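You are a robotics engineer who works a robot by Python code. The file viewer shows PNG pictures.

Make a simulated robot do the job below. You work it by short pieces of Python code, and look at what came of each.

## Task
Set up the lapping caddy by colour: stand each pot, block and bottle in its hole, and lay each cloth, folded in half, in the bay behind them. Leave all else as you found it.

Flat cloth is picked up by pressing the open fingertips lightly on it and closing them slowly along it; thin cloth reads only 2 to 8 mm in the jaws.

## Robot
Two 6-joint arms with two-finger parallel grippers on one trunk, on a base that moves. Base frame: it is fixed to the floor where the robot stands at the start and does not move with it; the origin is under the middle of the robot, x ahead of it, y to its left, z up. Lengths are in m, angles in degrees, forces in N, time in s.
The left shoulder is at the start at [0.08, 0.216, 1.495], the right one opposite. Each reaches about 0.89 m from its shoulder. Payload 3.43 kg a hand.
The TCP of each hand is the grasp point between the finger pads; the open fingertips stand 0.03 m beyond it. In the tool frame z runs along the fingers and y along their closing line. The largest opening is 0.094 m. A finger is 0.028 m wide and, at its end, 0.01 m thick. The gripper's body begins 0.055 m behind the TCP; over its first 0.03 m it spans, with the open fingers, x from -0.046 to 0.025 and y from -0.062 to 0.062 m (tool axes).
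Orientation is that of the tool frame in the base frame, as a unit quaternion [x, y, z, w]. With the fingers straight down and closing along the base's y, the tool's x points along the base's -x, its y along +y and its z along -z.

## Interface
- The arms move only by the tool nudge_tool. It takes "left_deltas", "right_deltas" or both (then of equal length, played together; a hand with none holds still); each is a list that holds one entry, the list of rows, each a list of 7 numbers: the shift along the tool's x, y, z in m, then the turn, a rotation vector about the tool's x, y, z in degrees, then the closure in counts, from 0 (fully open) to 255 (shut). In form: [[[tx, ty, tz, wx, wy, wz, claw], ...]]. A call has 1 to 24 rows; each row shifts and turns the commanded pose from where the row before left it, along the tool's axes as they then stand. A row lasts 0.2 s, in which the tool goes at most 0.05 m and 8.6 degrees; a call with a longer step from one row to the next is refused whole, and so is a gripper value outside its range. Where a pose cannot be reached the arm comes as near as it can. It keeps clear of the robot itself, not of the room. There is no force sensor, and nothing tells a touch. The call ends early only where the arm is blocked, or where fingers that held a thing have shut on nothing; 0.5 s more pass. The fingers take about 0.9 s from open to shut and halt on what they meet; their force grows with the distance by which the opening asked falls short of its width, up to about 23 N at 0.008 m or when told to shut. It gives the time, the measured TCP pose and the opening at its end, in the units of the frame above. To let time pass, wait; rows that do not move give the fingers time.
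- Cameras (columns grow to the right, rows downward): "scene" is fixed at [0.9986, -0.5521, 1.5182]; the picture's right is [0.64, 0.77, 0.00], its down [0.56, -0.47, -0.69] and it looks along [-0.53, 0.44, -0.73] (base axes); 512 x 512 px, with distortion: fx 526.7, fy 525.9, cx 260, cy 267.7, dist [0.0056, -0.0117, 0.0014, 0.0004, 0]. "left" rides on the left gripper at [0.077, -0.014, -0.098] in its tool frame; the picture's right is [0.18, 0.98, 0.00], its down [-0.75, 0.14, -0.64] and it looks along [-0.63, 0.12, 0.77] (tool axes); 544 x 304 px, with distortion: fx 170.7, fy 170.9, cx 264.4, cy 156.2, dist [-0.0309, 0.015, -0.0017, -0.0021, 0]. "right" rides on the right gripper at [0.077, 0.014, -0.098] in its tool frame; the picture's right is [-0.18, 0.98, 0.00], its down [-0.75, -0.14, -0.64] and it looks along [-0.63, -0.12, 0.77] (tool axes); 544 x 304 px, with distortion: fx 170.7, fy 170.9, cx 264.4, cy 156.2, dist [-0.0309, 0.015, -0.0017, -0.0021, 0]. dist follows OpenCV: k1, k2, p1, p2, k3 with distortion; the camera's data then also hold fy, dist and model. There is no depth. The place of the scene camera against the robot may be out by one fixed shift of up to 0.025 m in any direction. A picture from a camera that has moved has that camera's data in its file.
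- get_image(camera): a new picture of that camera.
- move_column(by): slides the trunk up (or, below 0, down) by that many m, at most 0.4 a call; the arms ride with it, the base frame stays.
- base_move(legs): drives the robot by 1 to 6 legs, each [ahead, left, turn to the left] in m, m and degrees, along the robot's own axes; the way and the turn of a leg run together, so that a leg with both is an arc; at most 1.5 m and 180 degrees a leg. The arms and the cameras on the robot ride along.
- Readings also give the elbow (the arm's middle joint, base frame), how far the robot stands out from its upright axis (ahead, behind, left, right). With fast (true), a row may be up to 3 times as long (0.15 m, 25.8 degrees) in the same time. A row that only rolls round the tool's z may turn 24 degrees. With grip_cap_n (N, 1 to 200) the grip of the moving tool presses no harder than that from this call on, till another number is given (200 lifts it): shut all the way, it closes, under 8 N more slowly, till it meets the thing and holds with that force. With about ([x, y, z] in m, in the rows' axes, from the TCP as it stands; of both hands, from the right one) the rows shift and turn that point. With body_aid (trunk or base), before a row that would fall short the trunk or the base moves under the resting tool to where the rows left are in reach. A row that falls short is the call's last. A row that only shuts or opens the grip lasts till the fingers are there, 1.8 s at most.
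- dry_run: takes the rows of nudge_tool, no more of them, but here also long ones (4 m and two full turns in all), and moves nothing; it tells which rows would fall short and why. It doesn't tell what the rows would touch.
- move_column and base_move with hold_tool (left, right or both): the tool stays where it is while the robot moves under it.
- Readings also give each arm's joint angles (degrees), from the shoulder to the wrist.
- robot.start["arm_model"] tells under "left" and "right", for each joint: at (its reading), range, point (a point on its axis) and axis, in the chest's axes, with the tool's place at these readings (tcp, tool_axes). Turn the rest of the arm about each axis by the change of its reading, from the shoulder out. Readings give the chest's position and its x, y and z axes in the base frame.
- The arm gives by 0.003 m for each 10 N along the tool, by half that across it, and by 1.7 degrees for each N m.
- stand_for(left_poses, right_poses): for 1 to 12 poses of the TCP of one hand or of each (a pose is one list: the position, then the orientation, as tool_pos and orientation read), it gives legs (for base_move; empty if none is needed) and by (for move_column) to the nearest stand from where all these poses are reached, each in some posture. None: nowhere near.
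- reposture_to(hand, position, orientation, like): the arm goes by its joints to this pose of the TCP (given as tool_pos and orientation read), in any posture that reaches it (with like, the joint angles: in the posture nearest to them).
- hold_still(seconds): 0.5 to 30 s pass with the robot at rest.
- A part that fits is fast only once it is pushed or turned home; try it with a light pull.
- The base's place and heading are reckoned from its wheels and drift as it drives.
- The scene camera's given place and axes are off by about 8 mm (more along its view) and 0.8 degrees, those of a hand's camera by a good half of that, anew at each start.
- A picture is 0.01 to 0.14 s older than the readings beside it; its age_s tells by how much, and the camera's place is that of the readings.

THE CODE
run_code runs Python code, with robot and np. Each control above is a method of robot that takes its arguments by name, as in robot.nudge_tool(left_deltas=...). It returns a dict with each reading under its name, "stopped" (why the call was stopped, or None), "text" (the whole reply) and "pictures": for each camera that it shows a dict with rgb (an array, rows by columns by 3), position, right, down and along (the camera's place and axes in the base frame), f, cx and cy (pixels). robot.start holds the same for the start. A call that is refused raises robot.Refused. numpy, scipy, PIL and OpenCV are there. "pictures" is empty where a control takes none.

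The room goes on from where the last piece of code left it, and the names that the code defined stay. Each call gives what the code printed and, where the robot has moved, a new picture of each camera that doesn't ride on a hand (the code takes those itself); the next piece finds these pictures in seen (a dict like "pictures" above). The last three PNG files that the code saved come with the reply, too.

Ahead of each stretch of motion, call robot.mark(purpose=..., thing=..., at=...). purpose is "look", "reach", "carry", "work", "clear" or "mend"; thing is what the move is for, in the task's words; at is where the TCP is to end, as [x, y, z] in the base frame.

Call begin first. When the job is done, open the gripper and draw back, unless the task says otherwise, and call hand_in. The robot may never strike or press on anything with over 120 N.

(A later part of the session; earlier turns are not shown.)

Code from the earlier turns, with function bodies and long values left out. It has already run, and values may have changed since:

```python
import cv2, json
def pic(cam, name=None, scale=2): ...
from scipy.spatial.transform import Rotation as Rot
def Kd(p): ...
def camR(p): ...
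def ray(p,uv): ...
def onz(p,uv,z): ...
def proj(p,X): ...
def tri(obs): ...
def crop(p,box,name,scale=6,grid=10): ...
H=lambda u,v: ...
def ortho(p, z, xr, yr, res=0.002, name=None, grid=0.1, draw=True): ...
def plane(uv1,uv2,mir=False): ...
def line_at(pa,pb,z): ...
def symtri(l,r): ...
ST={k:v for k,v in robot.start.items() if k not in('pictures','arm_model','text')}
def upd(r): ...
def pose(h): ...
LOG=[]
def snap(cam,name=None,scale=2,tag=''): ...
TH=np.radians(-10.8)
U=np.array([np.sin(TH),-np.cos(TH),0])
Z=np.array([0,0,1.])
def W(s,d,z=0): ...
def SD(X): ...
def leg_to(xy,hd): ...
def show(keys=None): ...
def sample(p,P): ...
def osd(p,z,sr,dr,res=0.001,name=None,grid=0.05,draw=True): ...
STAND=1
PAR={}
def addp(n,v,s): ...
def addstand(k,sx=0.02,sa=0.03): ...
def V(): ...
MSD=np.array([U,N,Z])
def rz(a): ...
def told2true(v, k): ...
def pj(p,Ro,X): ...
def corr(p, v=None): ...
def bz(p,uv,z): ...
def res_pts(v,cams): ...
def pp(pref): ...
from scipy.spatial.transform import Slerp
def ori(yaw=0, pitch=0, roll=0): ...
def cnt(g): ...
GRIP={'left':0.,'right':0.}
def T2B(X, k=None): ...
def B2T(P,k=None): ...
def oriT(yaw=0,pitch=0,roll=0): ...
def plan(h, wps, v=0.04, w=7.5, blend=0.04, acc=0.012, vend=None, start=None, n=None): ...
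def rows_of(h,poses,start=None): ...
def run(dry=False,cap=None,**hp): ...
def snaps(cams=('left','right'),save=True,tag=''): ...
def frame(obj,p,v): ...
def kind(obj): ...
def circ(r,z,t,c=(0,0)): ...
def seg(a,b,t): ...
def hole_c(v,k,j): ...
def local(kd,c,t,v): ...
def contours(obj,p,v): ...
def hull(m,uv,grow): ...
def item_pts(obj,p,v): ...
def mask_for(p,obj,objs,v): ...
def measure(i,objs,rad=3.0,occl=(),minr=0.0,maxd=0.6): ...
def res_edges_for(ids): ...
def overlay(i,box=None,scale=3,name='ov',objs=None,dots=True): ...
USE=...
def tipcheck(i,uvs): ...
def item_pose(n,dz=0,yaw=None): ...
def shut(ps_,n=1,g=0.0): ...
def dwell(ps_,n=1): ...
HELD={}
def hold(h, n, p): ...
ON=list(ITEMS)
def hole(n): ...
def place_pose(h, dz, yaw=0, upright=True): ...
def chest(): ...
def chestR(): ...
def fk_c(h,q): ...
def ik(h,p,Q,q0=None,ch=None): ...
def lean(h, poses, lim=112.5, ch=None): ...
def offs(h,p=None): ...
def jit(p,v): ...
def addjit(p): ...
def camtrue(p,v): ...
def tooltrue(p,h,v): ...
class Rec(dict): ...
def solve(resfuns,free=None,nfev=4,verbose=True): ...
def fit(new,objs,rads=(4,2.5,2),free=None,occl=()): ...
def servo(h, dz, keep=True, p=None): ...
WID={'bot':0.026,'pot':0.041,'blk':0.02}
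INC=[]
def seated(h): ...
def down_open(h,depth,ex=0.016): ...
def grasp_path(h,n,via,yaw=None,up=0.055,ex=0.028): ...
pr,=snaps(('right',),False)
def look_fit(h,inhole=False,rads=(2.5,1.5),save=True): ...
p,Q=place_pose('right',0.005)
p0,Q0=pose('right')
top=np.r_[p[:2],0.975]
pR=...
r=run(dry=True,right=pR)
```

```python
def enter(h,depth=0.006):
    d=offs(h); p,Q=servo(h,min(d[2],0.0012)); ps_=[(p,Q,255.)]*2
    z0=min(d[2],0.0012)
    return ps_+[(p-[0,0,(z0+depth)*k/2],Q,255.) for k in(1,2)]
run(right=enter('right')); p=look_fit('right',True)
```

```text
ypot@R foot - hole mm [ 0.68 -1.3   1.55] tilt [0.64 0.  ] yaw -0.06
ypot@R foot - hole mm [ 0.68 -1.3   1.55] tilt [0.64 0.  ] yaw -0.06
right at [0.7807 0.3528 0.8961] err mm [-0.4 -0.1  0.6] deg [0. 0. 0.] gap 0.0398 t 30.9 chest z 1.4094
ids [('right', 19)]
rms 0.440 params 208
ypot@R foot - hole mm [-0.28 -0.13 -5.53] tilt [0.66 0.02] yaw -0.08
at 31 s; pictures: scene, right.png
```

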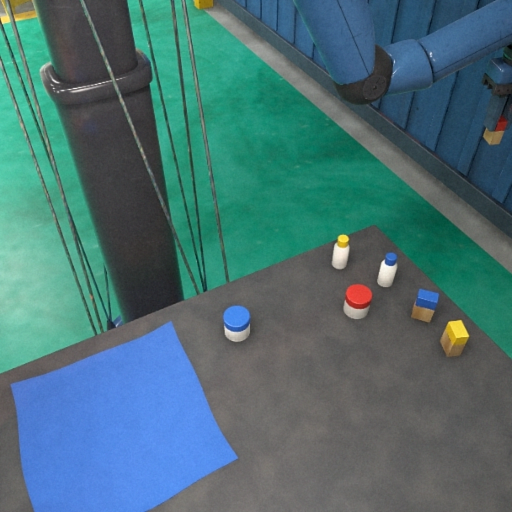

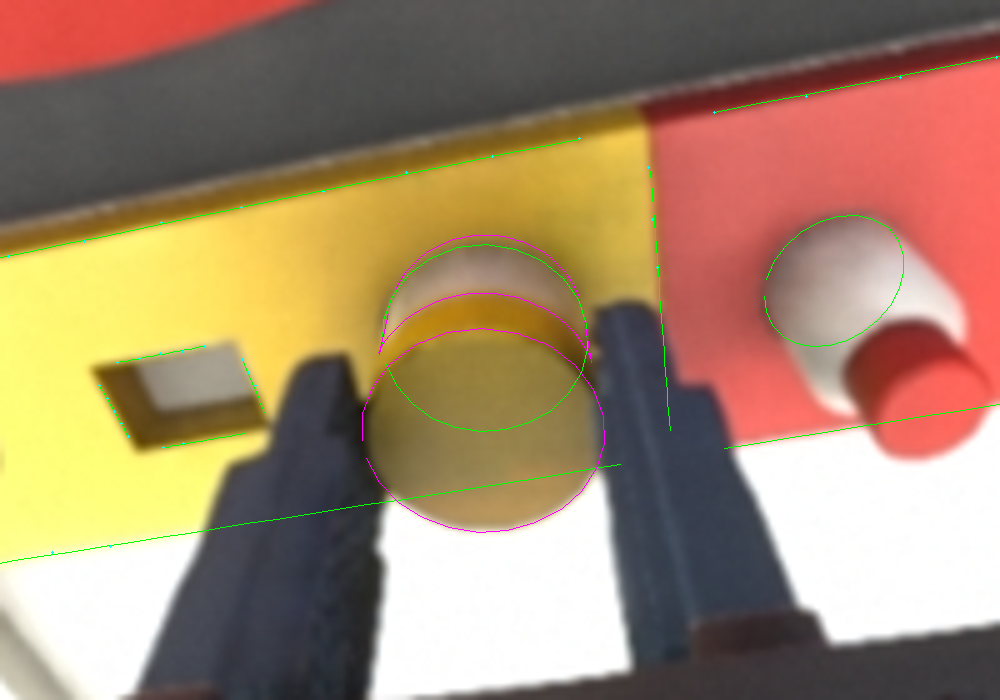

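```python
CMD={h:None for h in('left','right')}
def run(dry=False,cap=None,**hp):
    n=max(len(x) for x in hp.values()); rows={}
    for h,x in hp.items():
        x=list(x)+[x[-1]]*(n-len(x)); st=pose(h)
        if CMD[h] is not None:   # the rows go on from the commanded turn, not the measured one
            st=(st[0],CMD[h]); x=[(p,Q,g) for p,Q,g in x]
            if all((Q*pose(h)[1].inv()).magnitude()<1e-9 for p,Q,g in x): x=[(p,CMD[h],g) for p,Q,g in x]
        rows[h]=rows_of(h,x,st); hp[h]=x
    if dry:
        r=robot.dry_run(**{h+'_deltas':[x[:24]] for h,x in rows.items()}); print(n,'rows:',r['text']); return r
    for i in range(0,n,24):
        kw={h+'_deltas':[x[i:i+24]] for h,x in rows.items()}
        if cap is not None: kw['grip_cap_n']=cap
        r=upd(robot.nudge_tool(**kw))
        for h in rows: GRIP[h]=rows[h][i:i+24][-1][6]
        if r['stopped']: print('STOPPED',r['text']); break
    for h,x in hp.items():
        p,R=pose(h); e=(R*x[-1][1].inv()).as_rotvec(); CMD[h]=None if r['stopped'] else Rot.from_rotvec(e*0.2)*x[-1][1]
        print(h,'at',B2T(p),'err mm',(MSD@(p-x[-1][0])*1000).round(1),'deg',(MSD@np.degrees(e)).round(2),'gap',ST[h+'_finger_gap'],'t',ST['time_s'],'chest z',ST['chest position'][2])
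    return r
def ok(**hp): return 'every row' in run(dry=True,**hp)['text']
def grab_fit(h,n):
    p,=snaps((h,),False); hold(h,n,p); fit([p['id']],ON+['cad',HELD[h]],rads=(3,2,1.5),occl=INC); pp(HELD[h]); overlay(p['id'],name=h,scale=2)
run(right=down_open('right',0.0108)); seated('right')
pr,=snaps(('right',),False); crop(pr,(160,50,370,200),'c1',4)
p0,Q0=pose('right')
pR=grasp_path('right','rpot',[(p0+[0,0,0.075],Q0)],yaw=-15,up=0.07,ex=0.022)
if ok(right=pR):
    robot.mark(purpose='reach',thing='red pot',at=pR[-1][0].tolist()); run(right=pR); grab_fit('right','rpot')
```

```text
right at [0.7805 0.3534 0.8857] err mm [-0.2  0.6  0.4] deg [0. 0. 0.] gap 0.0567 t 32.3 chest z 1.4094
ids [('right', 20)]
lean [0.  0.  0.  0.  0.  0.5 1.5 2.5 2.9 3.  2.9 2.6 1.6 0.7 0.  0.  0.  0.  0.  0.  0.  0. ]
24 rows: right hand would fall short: row 19, 20 (row 19: the arm would meet the robot's body; short by 0.027 m and 0.0 degrees; no clear posture reaches the last pose from here; it does with the base 0.0 m ahead and 0.1 to the left; it does with the tool turned by [14.0, 5.0, 0.0] degrees about the base axes; with body_aid the robot looks for a place from which the rows are in reach)
at 32 s; pictures: scene, c1.png
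```

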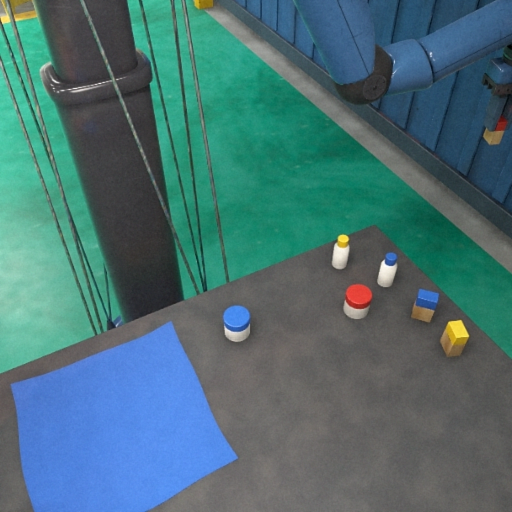

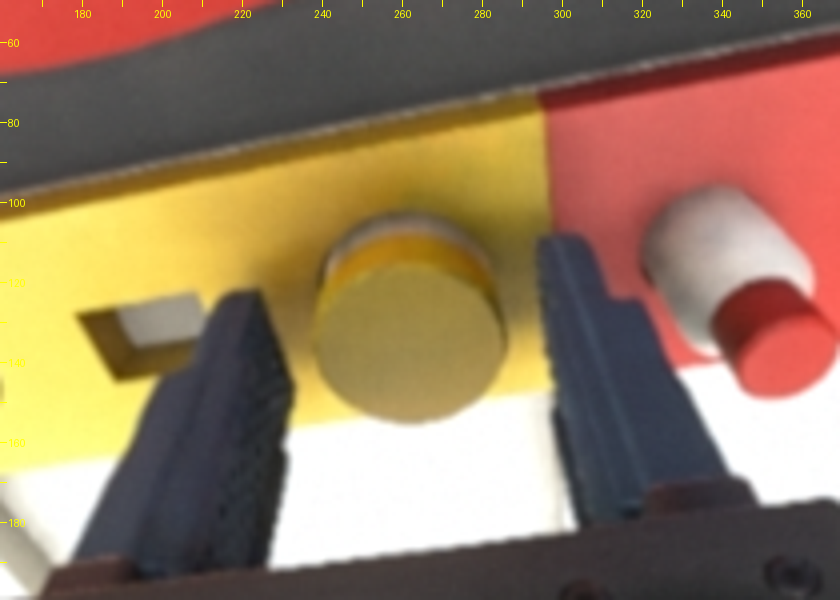

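```python
p0,Q0=pose('right')
pR=grasp_path('right','bpot',[(p0+[0,0,0.07],Q0),(T2B([0.66,0.26,0.95]),None)],yaw=0,up=0.055,ex=0.024)
if ok(right=pR):
    robot.mark(purpose='reach',thing='blue pot',at=pR[-1][0].tolist()); run(right=pR); grab_fit('right','bpot')
```

```text
lean [0.  0.  0.  0.  0.  1.4 2.3 2.7 2.8 2.7 2.5 2.3 2.  1.6 0.1 0.  0.  0. ]
20 rows: every row is in reach
right at [0.3385 0.1067 0.88  ] err mm [-0.3 -0.1 -1.5] deg [ 0.11  0.01 -0.34] gap 0.0398 t 38.1 chest z 1.4094
ids [('right', 21)]
rms 0.448 params 222
bpot@R.x=0.0004(1.1)  bpot@R.y=-0.0004(0.8)  bpot@R.z=0.0527(0.4)  bpot@R.rx=-0.0037(6.7)  bpot@R.ry=0.0130(7.2)  bpot@R.a=0.0000(0.0)
at 38 s; pictures: scene, right.png
```

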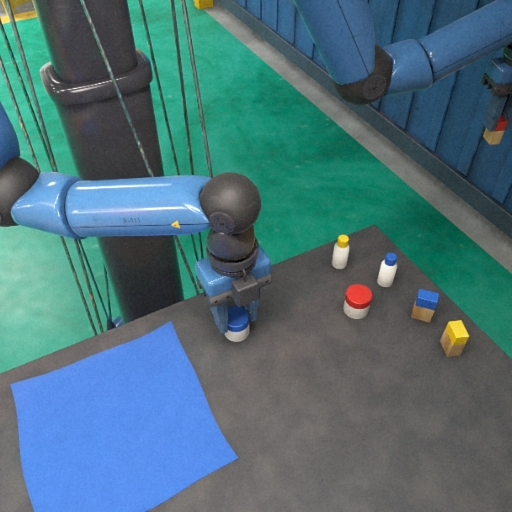

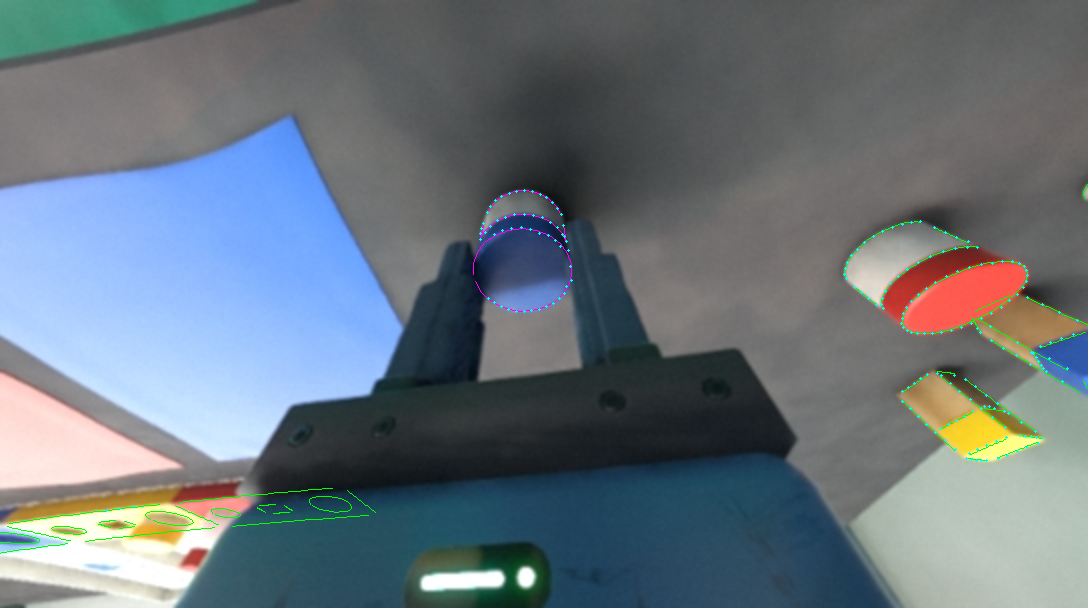

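```python
SH=0.26
pr_,Qr=place_pose('right',0.075); pl_,Ql=place_pose('left',0.072,yaw=-90)
p0,Q0=pose('right'); pR=lean('right',plan('right',[(p0+[0,0,0.06],Q0),(T2B([0.55,0.29,0.97]),Qr),(pr_-SH*U,Qr)],v=0.04))
p0,Q0=pose('left'); pL=lean('left',plan('left',[(T2B([-0.15,0.28,0.972]),oriT(-45)),(T2B([0.12,0.38,0.975]),oriT(-68)),(pl_-SH*U,Ql)],blend=0.1,v=0.048))
def drive(s,d,hd=0,**kw):
    global STAND
    xy=T2B([s,d,0]); lg=leg_to(xy,np.degrees(TH-PAR[f'st{STAND}.a'][0])+hd); print('leg',np.round(lg,3))
    old={h:pose(h)[1] for h in CMD}; r=upd(robot.base_move(legs=[lg],**kw)); v=V(); k=STAND; STAND=max(int(n[2:-2]) for n in PAR if n.startswith('st'))+1
    for c,sg in(('s',0.01),('d',0.01),('a',0.02)): addp(f'st{STAND}.{c}',v[f'st{k}.{c}'],sg)
    for h in CMD: CMD[h]=None
    show(); return r
if ok(left=pL,right=pR):
    robot.mark(purpose='carry',thing='blue pot and red block',at=place_pose('right',-0.016)[0].tolist())
    run(left=pL,right=pR)
    drive(0.3828+SH,-0.2032,-0.6)
    pl,pr=snaps()
    overlay(pl['id'],name='left',scale=2,objs=['cad',HELD['left']]);overlay(pr['id'],name='right',scale=2,objs=['cad',HELD['right']])
```

```text
lean [0.  0.  1.2 2.7 3.3 3.8 4.2 4.8 4.8 4.6 4.1 3.4 2.3 0.8 0.  0. ]
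lean [0.  0.  0.  0.  0.4 0.  0.  0.  0.  0.  0.  0.  0.  0.  0.  0.  0.  0.  0.  0.  0.  0. ]
22 rows: every row is in reach
left at [0.3926 0.3568 0.9764] err mm [-0.7  2.3 -0.3] deg [-0.25 -0.08  0.1 ] gap 0.0196 t 43.1 chest z 1.4094
right at [0.7109 0.355  0.9759] err mm [0.  0.2 0.4] deg [-0.03 -0.06 -0.19] gap 0.0398 t 43.1 chest z 1.4094
leg [ 0.003 -0.26   0.   ]
left sdz [0.653  0.3573 0.9766] gap 0.0196 q [-24.1, 29.6, 0.0, 79.6, 1.6, -108.7, -64.3] elb [0.5139 0.0756 1.113 ]
right sdz [0.9712 0.3548 0.9755] gap 0.0398 q [12.4, 23.9, 0.0, 88.7, -0.1, -111.8, -13.1] elb [0.8979 0.0532 1.093 ]
t 45.6 base [ 0.6405 -0.1997] -11.7 chest [0.2301, -0.5027, 1.4093] out [0.61, 0.38, 0.34, 0.37] stopped None
ids [('left', 22), ('right', 23)]
at 46 s; pictures: scene, left.png, right.png
```

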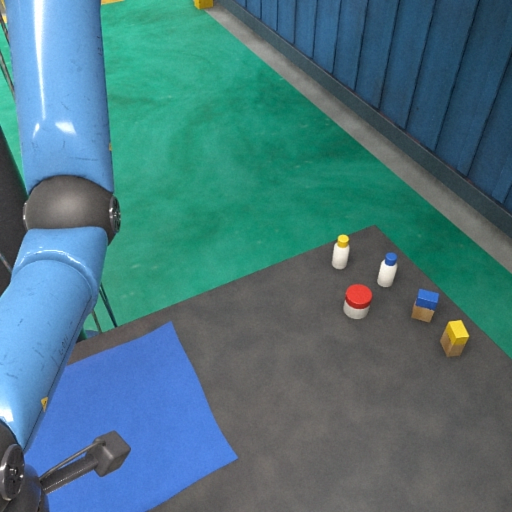

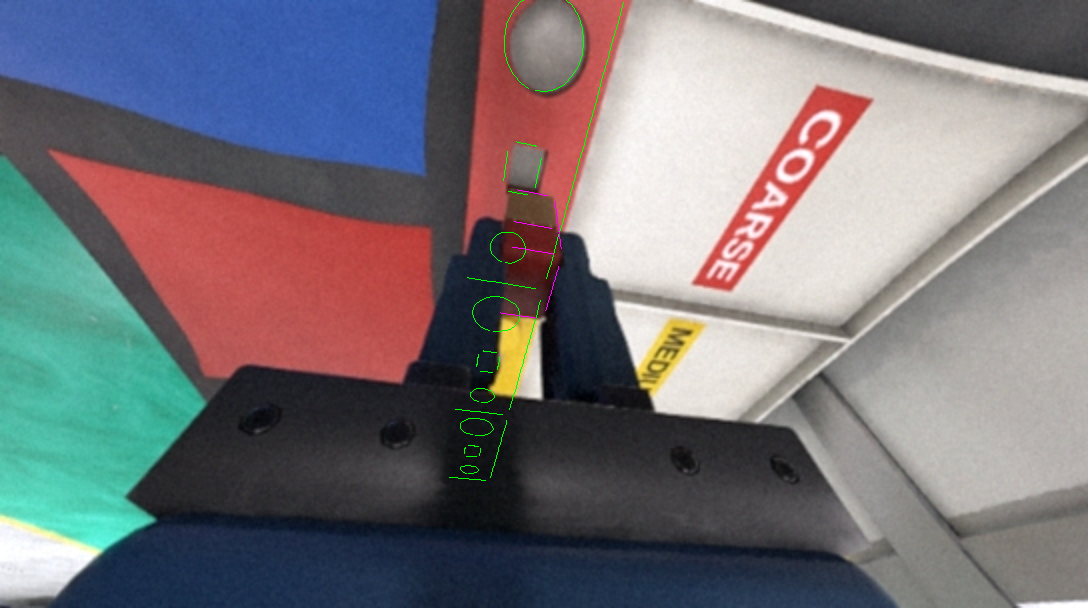

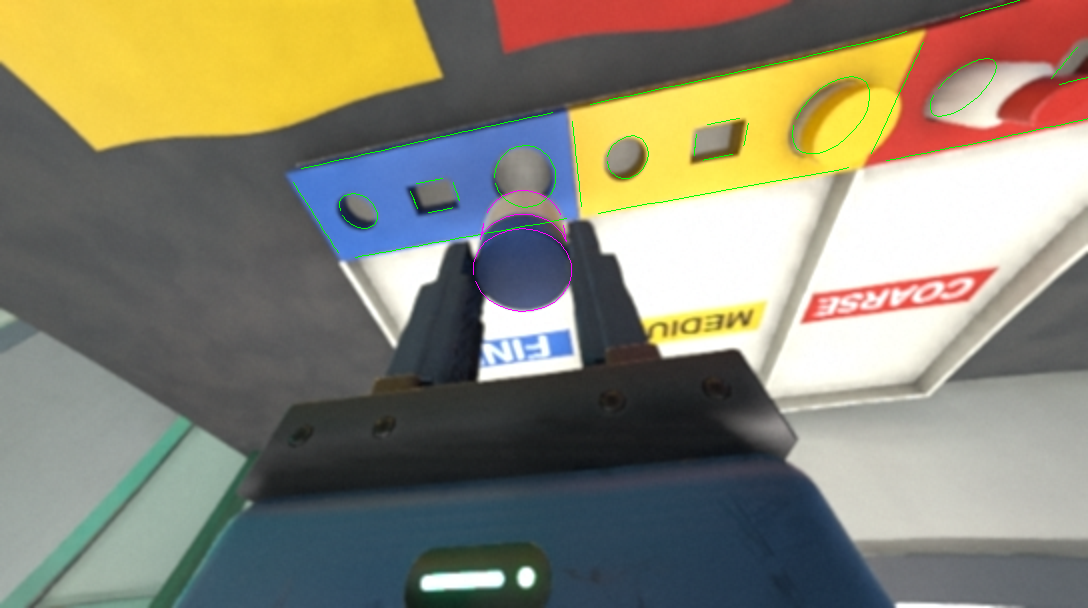

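```python
fit([pl['id'],pr['id']],ON+['cad']+list(HELD.values()),rads=(3,2,1.5),occl=INC)
for x in('left','right','st2','cad','rblk@','bpot@'): pp(x)
offs('left');offs('right')
def servo2(h,dz,fixyaw=True,fixtilt=True):
    # as servo, and also stands the item upright and square to its hole
    v=V(); p=[x for x in LOG if x['cam']==h][-1]; ob=HELD[h]; R,o=frame(ob,p,v); Rt,ot=tooltrue(p,h,v); Rs,_=told2true(v,STAND)
    w=np.cross(R[:,2],Z) if fixtilt else np.zeros(3)
    if kind(ob)=='blk' and fixyaw: w[2]=-np.radians((np.degrees(np.arctan2(R[1,0],R[0,0])-v['cad.a'])+90)%180-90)
    dR=cv2.Rodrigues(w)[0]; tgt=hole(ob)+[0,0,dz]-dR@(o-ot); p0,Q0=pose(h); M=MSD.T@Rs.T
    return p0+M@(tgt-ot),Rot.from_rotvec(M@w)*Q0
pL=plan('left',[servo2('left',0.004)],acc=0.008,vend=0.004); pR=plan('right',[servo2('right',0.004)],acc=0.008,vend=0.004)
if ok(left=pL,right=pR):
    run(left=pL,right=pR); look_fit('left'); look_fit('right')
```

```text
rms 0.451 params 237
left.t0=0.0015(0.6)  left.r0=-0.0005(1.5)  left.t1=0.0040(0.6)  left.r1=0.0068(1.1)  left.t2=0.0071(0.6)  left.r2=-0.0031(1.0)
right.t0=0.0025(0.6)  right.r0=0.0006(1.1)  right.t1=0.0062(0.6)  right.r1=0.0007(0.7)  right.t2=-0.0063(0.6)  right.r2=0.0052(0.8)
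st2.s=-0.0012(0.6)  st2.d=-0.0022(0.7)  st2.a=0.0028(1.4)
cad.pitch=0.1903(0.2)  cad.depth=0.0694(0.1)  cad.h=0.0201(0.3)  cad.hf=0.0040(5.0)  cad.o0=0.0350(0.1)  cad.o1=0.0991(0.1)  cad.o2=0.1572(0.2)  cad.od=0.0350(0.1)  cad.r0=0.0204(0.0)  cad.r2=0.0132(0.0)  cad.ha=0.0155(0.1)  cad.hb=0.0106(0.0)  cad.s=0.5557(0.6)  cad.d=0.3206(0.7)  cad.a=0.0014(0.9)
rblk@L.x=-0.0013(0.7)  rblk@L.y=0.0003(0.6)  rblk@L.z=0.0567(0.4)  rblk@L.rx=0.0013(8.6)  rblk@L.ry=0.0238(6.7)  rblk@L.a=1.5699(9.0)
bpot@R.x=-0.0008(0.7)  bpot@R.y=-0.0001(0.6)  bpot@R.z=0.0532(0.4)  bpot@R.rx=0.0036(5.4)  bpot@R.ry=0.0141(5.8)  bpot@R.a=0.0000(0.0)
rblk@L foot - hole mm [ 0.05  0.76 71.85] tilt [-0.08  0.3 ] yaw 0.29
bpot@R foot - hole mm [-1.38 -0.99 74.38] tilt [-0.37  0.09] yaw -0.22
6 rows: every row is in reach
left at [0.6506 0.354  0.9097] err mm [-1.  -0.3  0.9] deg [-0.21 -0.16  0.29] gap 0.0196 t 47.9 chest z 1.4094
right at [0.9697 0.3548 0.9053] err mm [-1.8  0.2  0.2] deg [-0.01 -0.02  0.12] gap 0.0398 t 47.9 chest z 1.4094
ids [('left', 24)]
rms 0.451 params 243
rblk@L foot - hole mm [-2.53 -1.09  4.82] tilt [-0.32  0.24] yaw 0.31
ids [('right', 25)]
rms 0.450 params 249
bpot@R foot - hole mm [-1.83  0.28  3.92] tilt [ 0.1  -0.11] yaw -0.21
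at 48 s; pictures: scene, left.png, right.png
```

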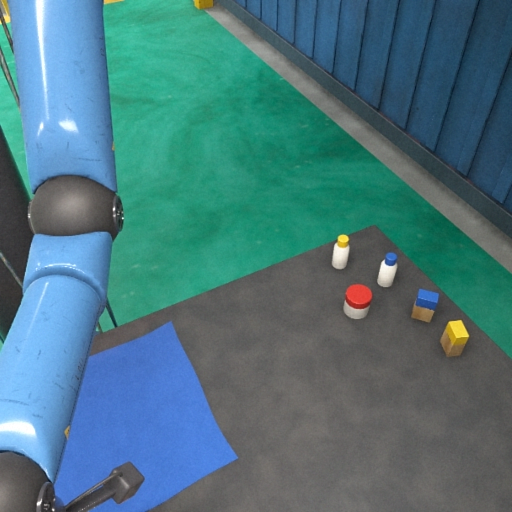

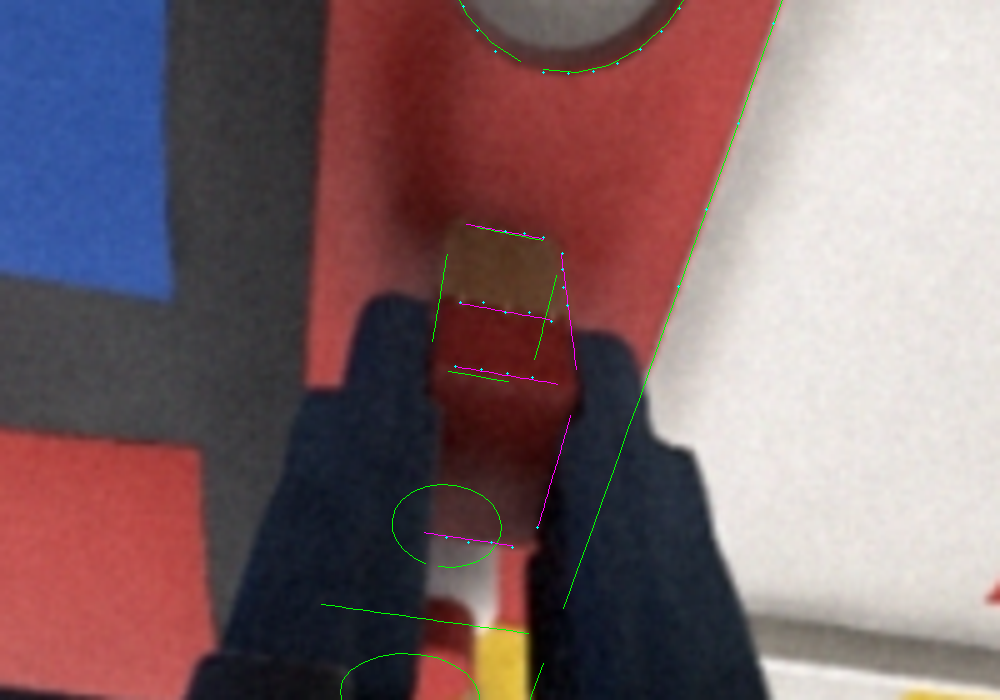

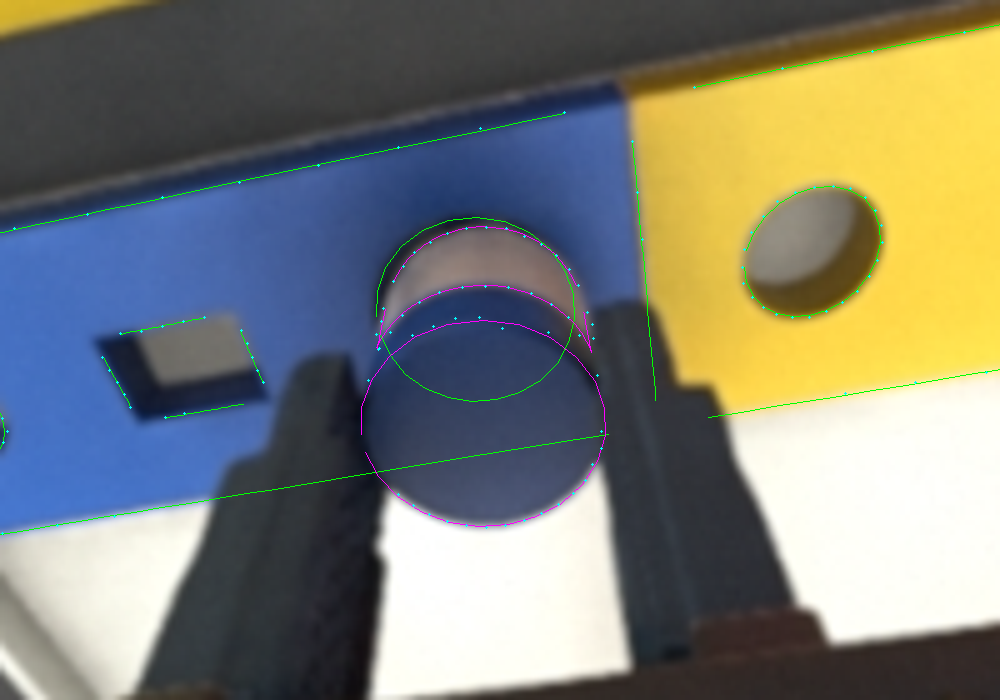

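```python
_cont=contours
def contours(obj,p,v):
    out=_cont(obj,p,v); kd=kind(obj); R,o=frame(obj,p,v); e=R.T@(camtrue(p,v)[1]-o)
    if kd=='cad' and 0.005<e[1]<=0.04: out+=[(('front',k),np.linspace(0.06,0.94,12)) for k in range(3)]
    if kd=='blk' and '@' in obj:
        near=[0,3] if e[0]>0 else [1,2]; out=[c for c in out if c[0][0]!='v' and not(c[0][0]=='h' and c[0][1] in(0,2))]
        out+=[(('v',i),np.linspace(0.08,0.55,7)) for i in near]
    return out
for k in PAR:
    if '@' in k and k.endswith('.y'): PAR[k][2]=0.0005
for i in(11,22,24): measure(i,USE[i],1.5,INC if i>11 else ())
fit([24],USE[24],rads=(2,1.5),occl=INC); offs('left'); offs('right')
for x in('left','right','j24','j22','j25','j23','rblk@'): pp(x)
overlay(24,(130,0,400,200),5,name='left')
im=LOG[24]['rgb'].astype(float); q=dict(LOG[24]); q['rgb']=np.clip((im/255)**0.6*300,0,255).astype('u1'); crop(q,(225,70,315,170),'c1',9)
```

```text
rms 0.447 params 249
rblk@L foot - hole mm [-2.62 -1.15  4.81] tilt [-0.39  0.22] yaw 0.52
bpot@R foot - hole mm [-1.84  0.29  3.93] tilt [ 0.11 -0.14] yaw -0.19
left.t0=0.0014(0.4)  left.r0=-0.0006(1.5)  left.t1=0.0033(0.6)  left.r1=0.0067(1.1)  left.t2=0.0070(0.5)  left.r2=-0.0035(1.0)
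right.t0=0.0024(0.3)  right.r0=0.0006(1.1)  right.t1=0.0057(0.5)  right.r1=0.0006(0.7)  right.t2=-0.0064(0.5)  right.r2=0.0053(0.8)
j24.t0=-0.0004(0.4)  j24.r0=-0.0001(1.5)  j24.t1=-0.0001(0.4)  j24.r1=0.0000(1.5)  j24.t2=-0.0005(0.4)  j24.r2=0.0001(1.4)
j22.t0=0.0002(0.4)  j22.r0=-0.0002(1.4)  j22.t1=-0.0002(0.4)  j22.r1=-0.0003(1.4)  j22.t2=-0.0002(0.4)  j22.r2=0.0012(1.2)
j25.t0=0.0001(0.3)  j25.r0=-0.0001(1.4)  j25.t1=0.0001(0.3)  j25.r1=0.0004(1.1)  j25.t2=-0.0002(0.2)  j25.r2=-0.0010(1.0)
j23.t0=0.0000(0.4)  j23.r0=0.0003(1.4)  j23.t1=0.0002(0.4)  j23.r1=0.0004(1.0)  j23.t2=0.0001(0.2)  j23.r2=-0.0012(1.0)
rblk@L.x=-0.0005(0.6)  rblk@L.y=-0.0002(0.4)  rblk@L.z=0.0564(0.4)  rblk@L.rx=-0.0000(7.7)  rblk@L.ry=0.0198(5.9)  rblk@L.a=1.5733(8.8)
at 48 s; pictures: left.png, c1.png
```

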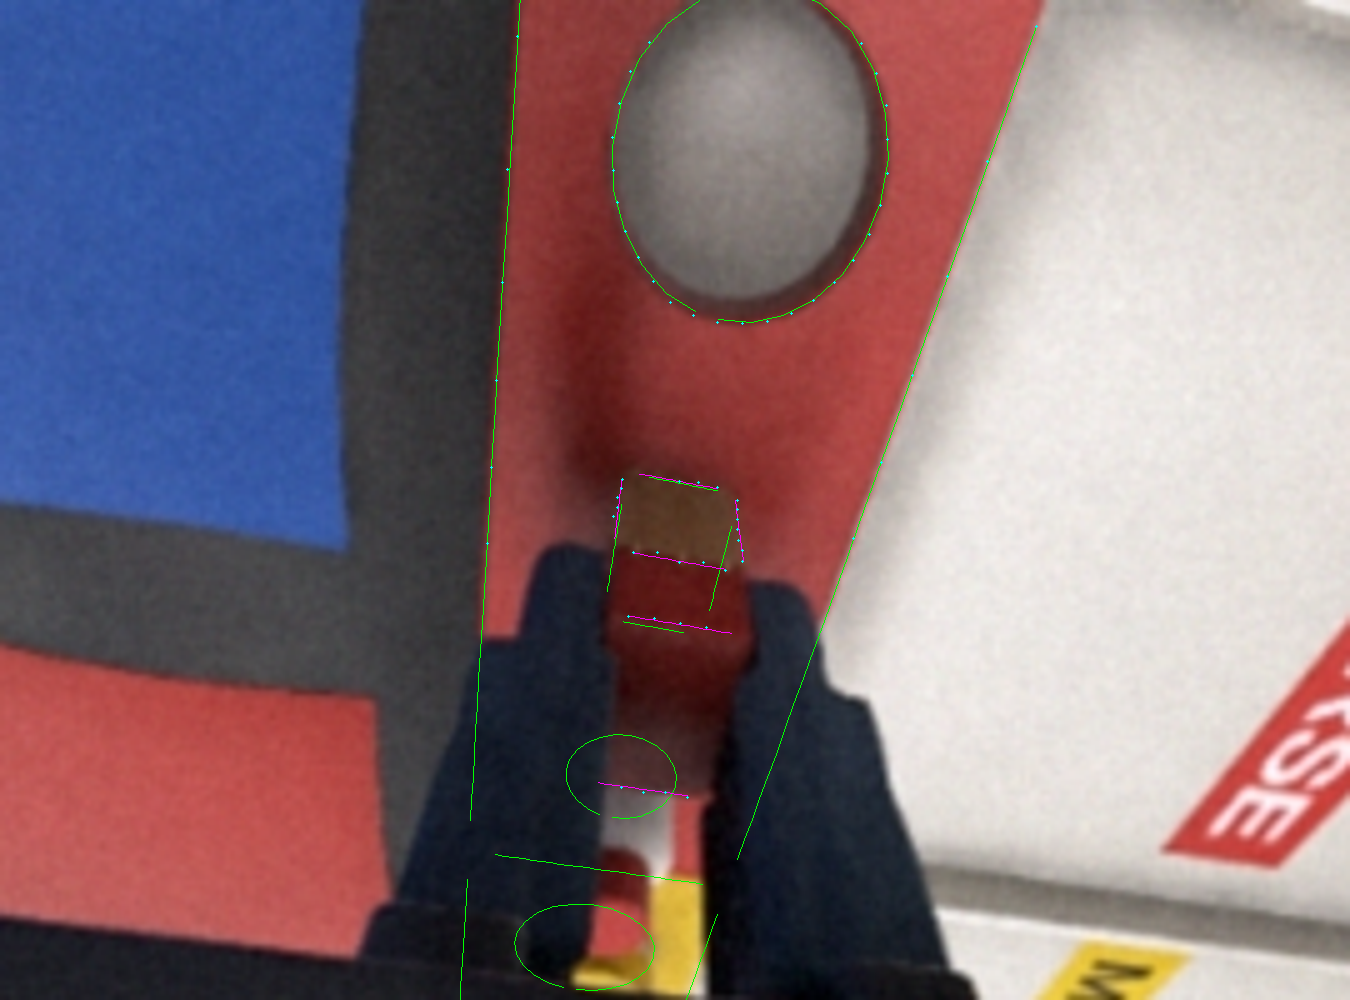

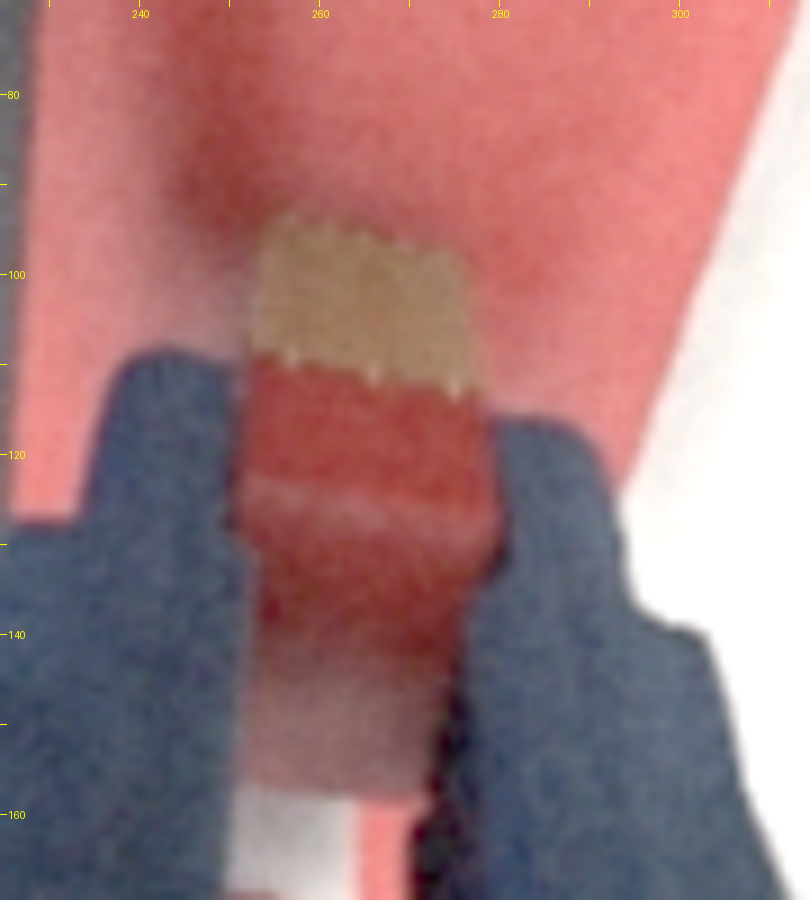

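```python
def slow(h,tgt,n=3): 
    p0,Q0=pose(h); sl=Slerp([0,1],Rot.concatenate([Q0,tgt[1]])); return [(p0+(tgt[0]-p0)*(k+1)/n,sl((k+1)/n),GRIP[h]) for k in range(n)]
CMD['left']=None; CMD['right']=None
run(left=slow('left',servo2('left',0.0015,fixtilt=False),2),right=slow('right',servo2('right',0.0015,fixtilt=False),2)); look_fit('left'); look_fit('right')
```

```text
left at [0.6533 0.355  0.9057] err mm [ 0.5  0.2 -0.7] deg [ 0.28 -0.22 -0.53] gap 0.0196 t 48.8 chest z 1.4093
right at [0.9714 0.3541 0.9032] err mm [ 0.3 -0.1  0.3] deg [-0.    0.   -0.11] gap 0.0398 t 48.8 chest z 1.4093
ids [('left', 26)]
rms 0.446 params 255
rblk@L foot - hole mm [0.48 0.77 1.11] tilt [-0.72 -0.15] yaw -0.43
ids [('right', 27)]
rms 0.446 params 261
bpot@R foot - hole mm [0.31 0.04 1.68] tilt [ 0.07 -0.24] yaw -0.2
at 49 s; pictures: scene, left.png, right.png
```

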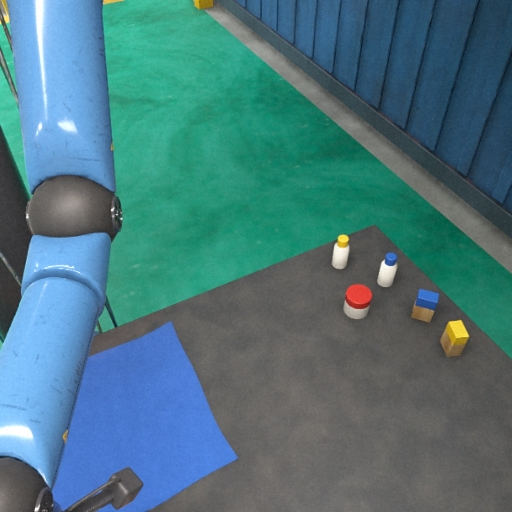

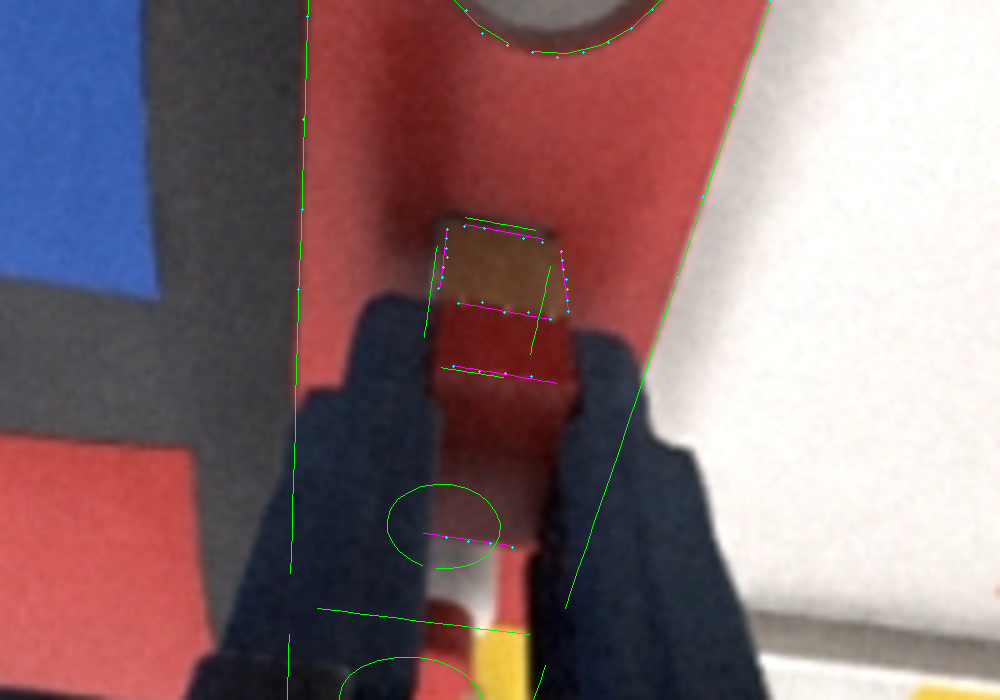

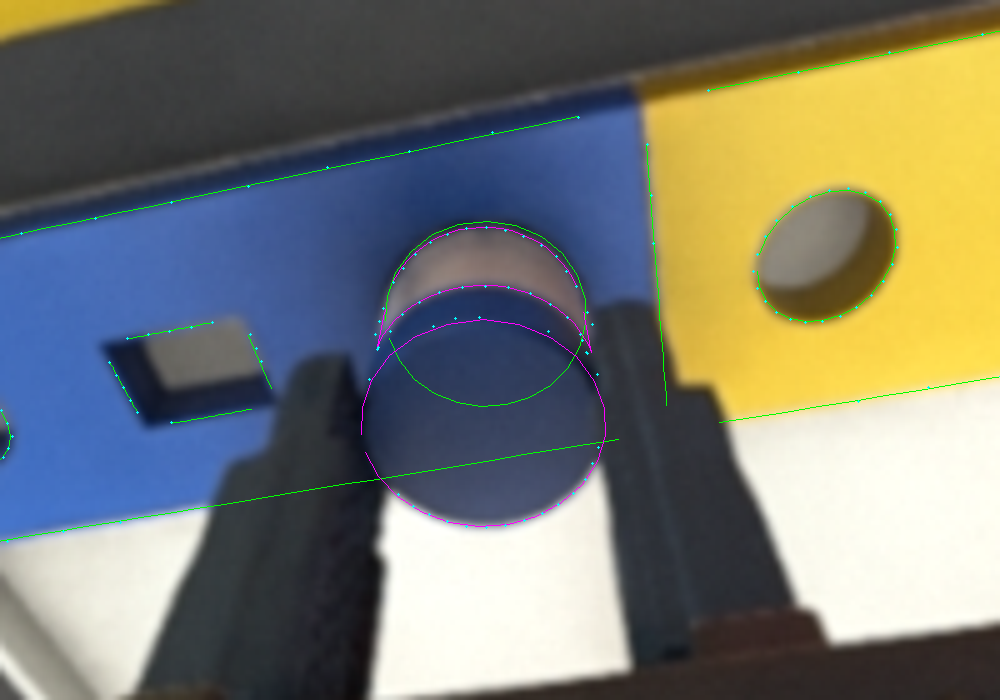

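```python
def enter(h,depth=0.006,gain=0.8):
    d=offs(h); z0=min(d[2],0.0015); p,Q=servo(h,z0); p0,_=pose(h); p[:2]=p0[:2]+gain*(p[:2]-p0[:2])
    return [(p,Q,255.)]*2+[(p-[0,0,(z0+depth)*k/3],Q,255.) for k in(1,2,3)]
run(left=enter('left'),right=enter('right')); look_fit('left',True); p=look_fit('right',True)
```

```text
rblk@L foot - hole mm [0.49 0.77 1.09] tilt [-0.71 -0.16] yaw -0.43
rblk@L foot - hole mm [0.49 0.77 1.09] tilt [-0.71 -0.16] yaw -0.43
bpot@R foot - hole mm [0.31 0.04 1.68] tilt [ 0.07 -0.24] yaw -0.2
bpot@R foot - hole mm [0.31 0.04 1.68] tilt [ 0.07 -0.24] yaw -0.2
left at [0.6528 0.3547 0.8985] err mm [-0.   0.2 -0.1] deg [ 0.13 -0.1  -0.26] gap 0.0196 t 50.1 chest z 1.4093
right at [0.9711 0.3542 0.8954] err mm [ 0.   0.1 -0.1] deg [ 0.   -0.    0.02] gap 0.0398 t 50.1 chest z 1.4093
ids [('left', 28)]
rms 0.445 params 267
rblk@L foot - hole mm [-0.04  0.13 -6.1 ] tilt [-0.69 -0.03] yaw -0.28
ids [('right', 29)]
rms 0.443 params 273
bpot@R foot - hole mm [ 0.18  0.11 -6.08] tilt [ 0.06 -0.27] yaw -0.22
at 50 s; pictures: scene, left.png, right.png
```

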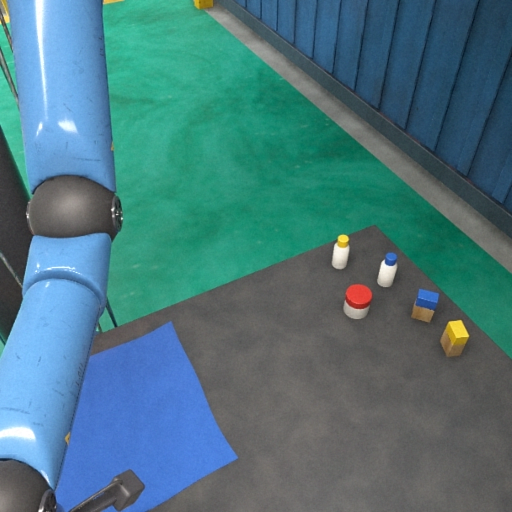

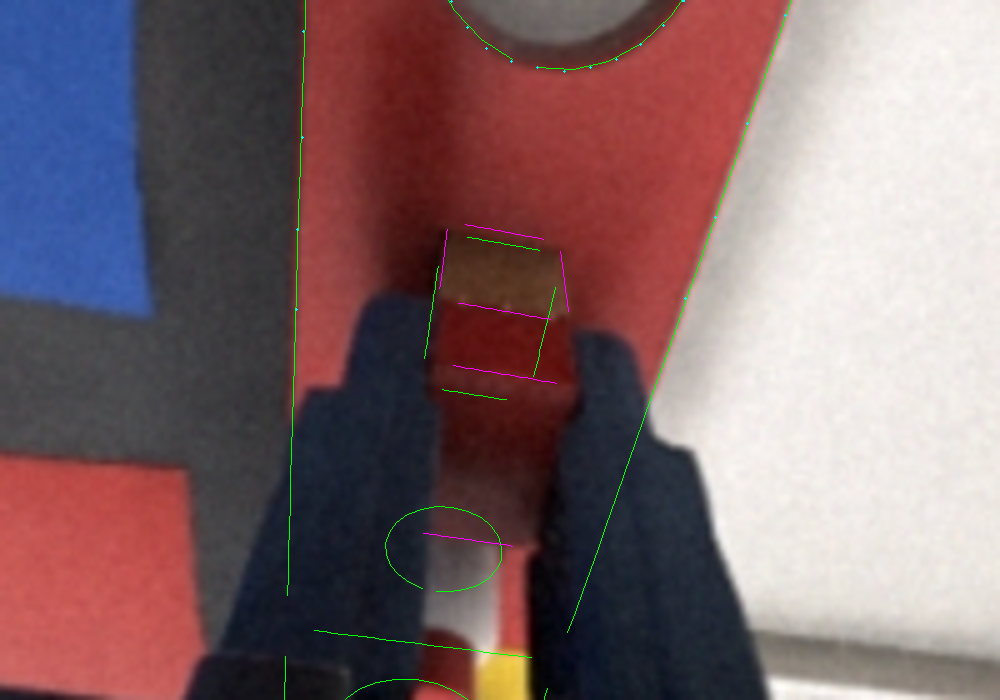

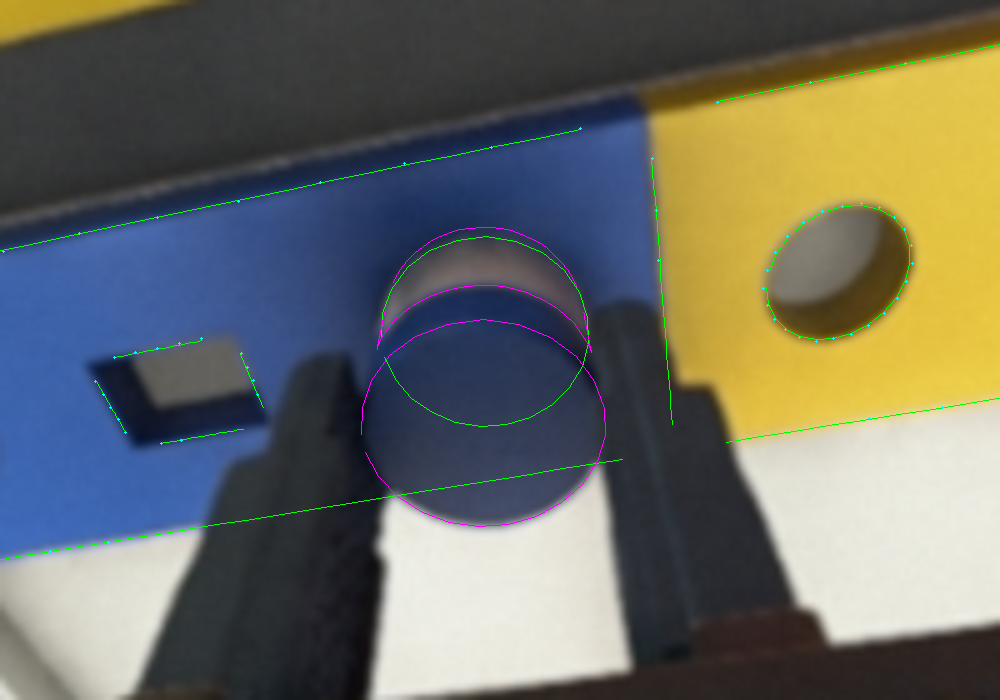

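```python
run(left=down_open('left',0.0102),right=down_open('right',0.0102)); seated('left'); seated('right')
pl,pr=snaps(save=False); crop(pl,(160,50,370,200),'c1',4); crop(pr,(160,50,370,200),'c2',4)
crop(LOG[5],(0,0,260,350),'c3',4)
for i,uvs in((10,[(297,108.5),(308,109),(315,123.5),(324,124.5),(346,167),(232,149),(221.5,122.5)]),):
    oc,rs,g=tipcheck(i,uvs); print(g,[oc+r*(0.013-oc[0])/r[0] for r in rs])
```

```text
left at [0.6522 0.3542 0.8885] err mm [-0.6 -0.5  0.2] deg [ 0.24  0.25 -0.21] gap 0.0356 t 51.8 chest z 1.4094
right at [0.9711 0.3542 0.885 ] err mm [ 0.  -0.1 -0.2] deg [ 0.   -0.    0.02] gap 0.0567 t 51.8 chest z 1.4094
ids [('left', 30), ('right', 31)]
0.061 [array([0.013 , 0.0324, 0.0248]), array([0.013 , 0.0404, 0.0206]), array([ 0.013 ,  0.0406, -0.0025]), array([ 0.013 ,  0.0458, -0.0056]), array([ 0.013 ,  0.0454, -0.0466]), array([ 0.013 , -0.0164, -0.017 ]), array([ 0.013 , -0.0318,  0.0236])]
at 52 s; pictures: scene, c1.png, c2.png, c3.png
```

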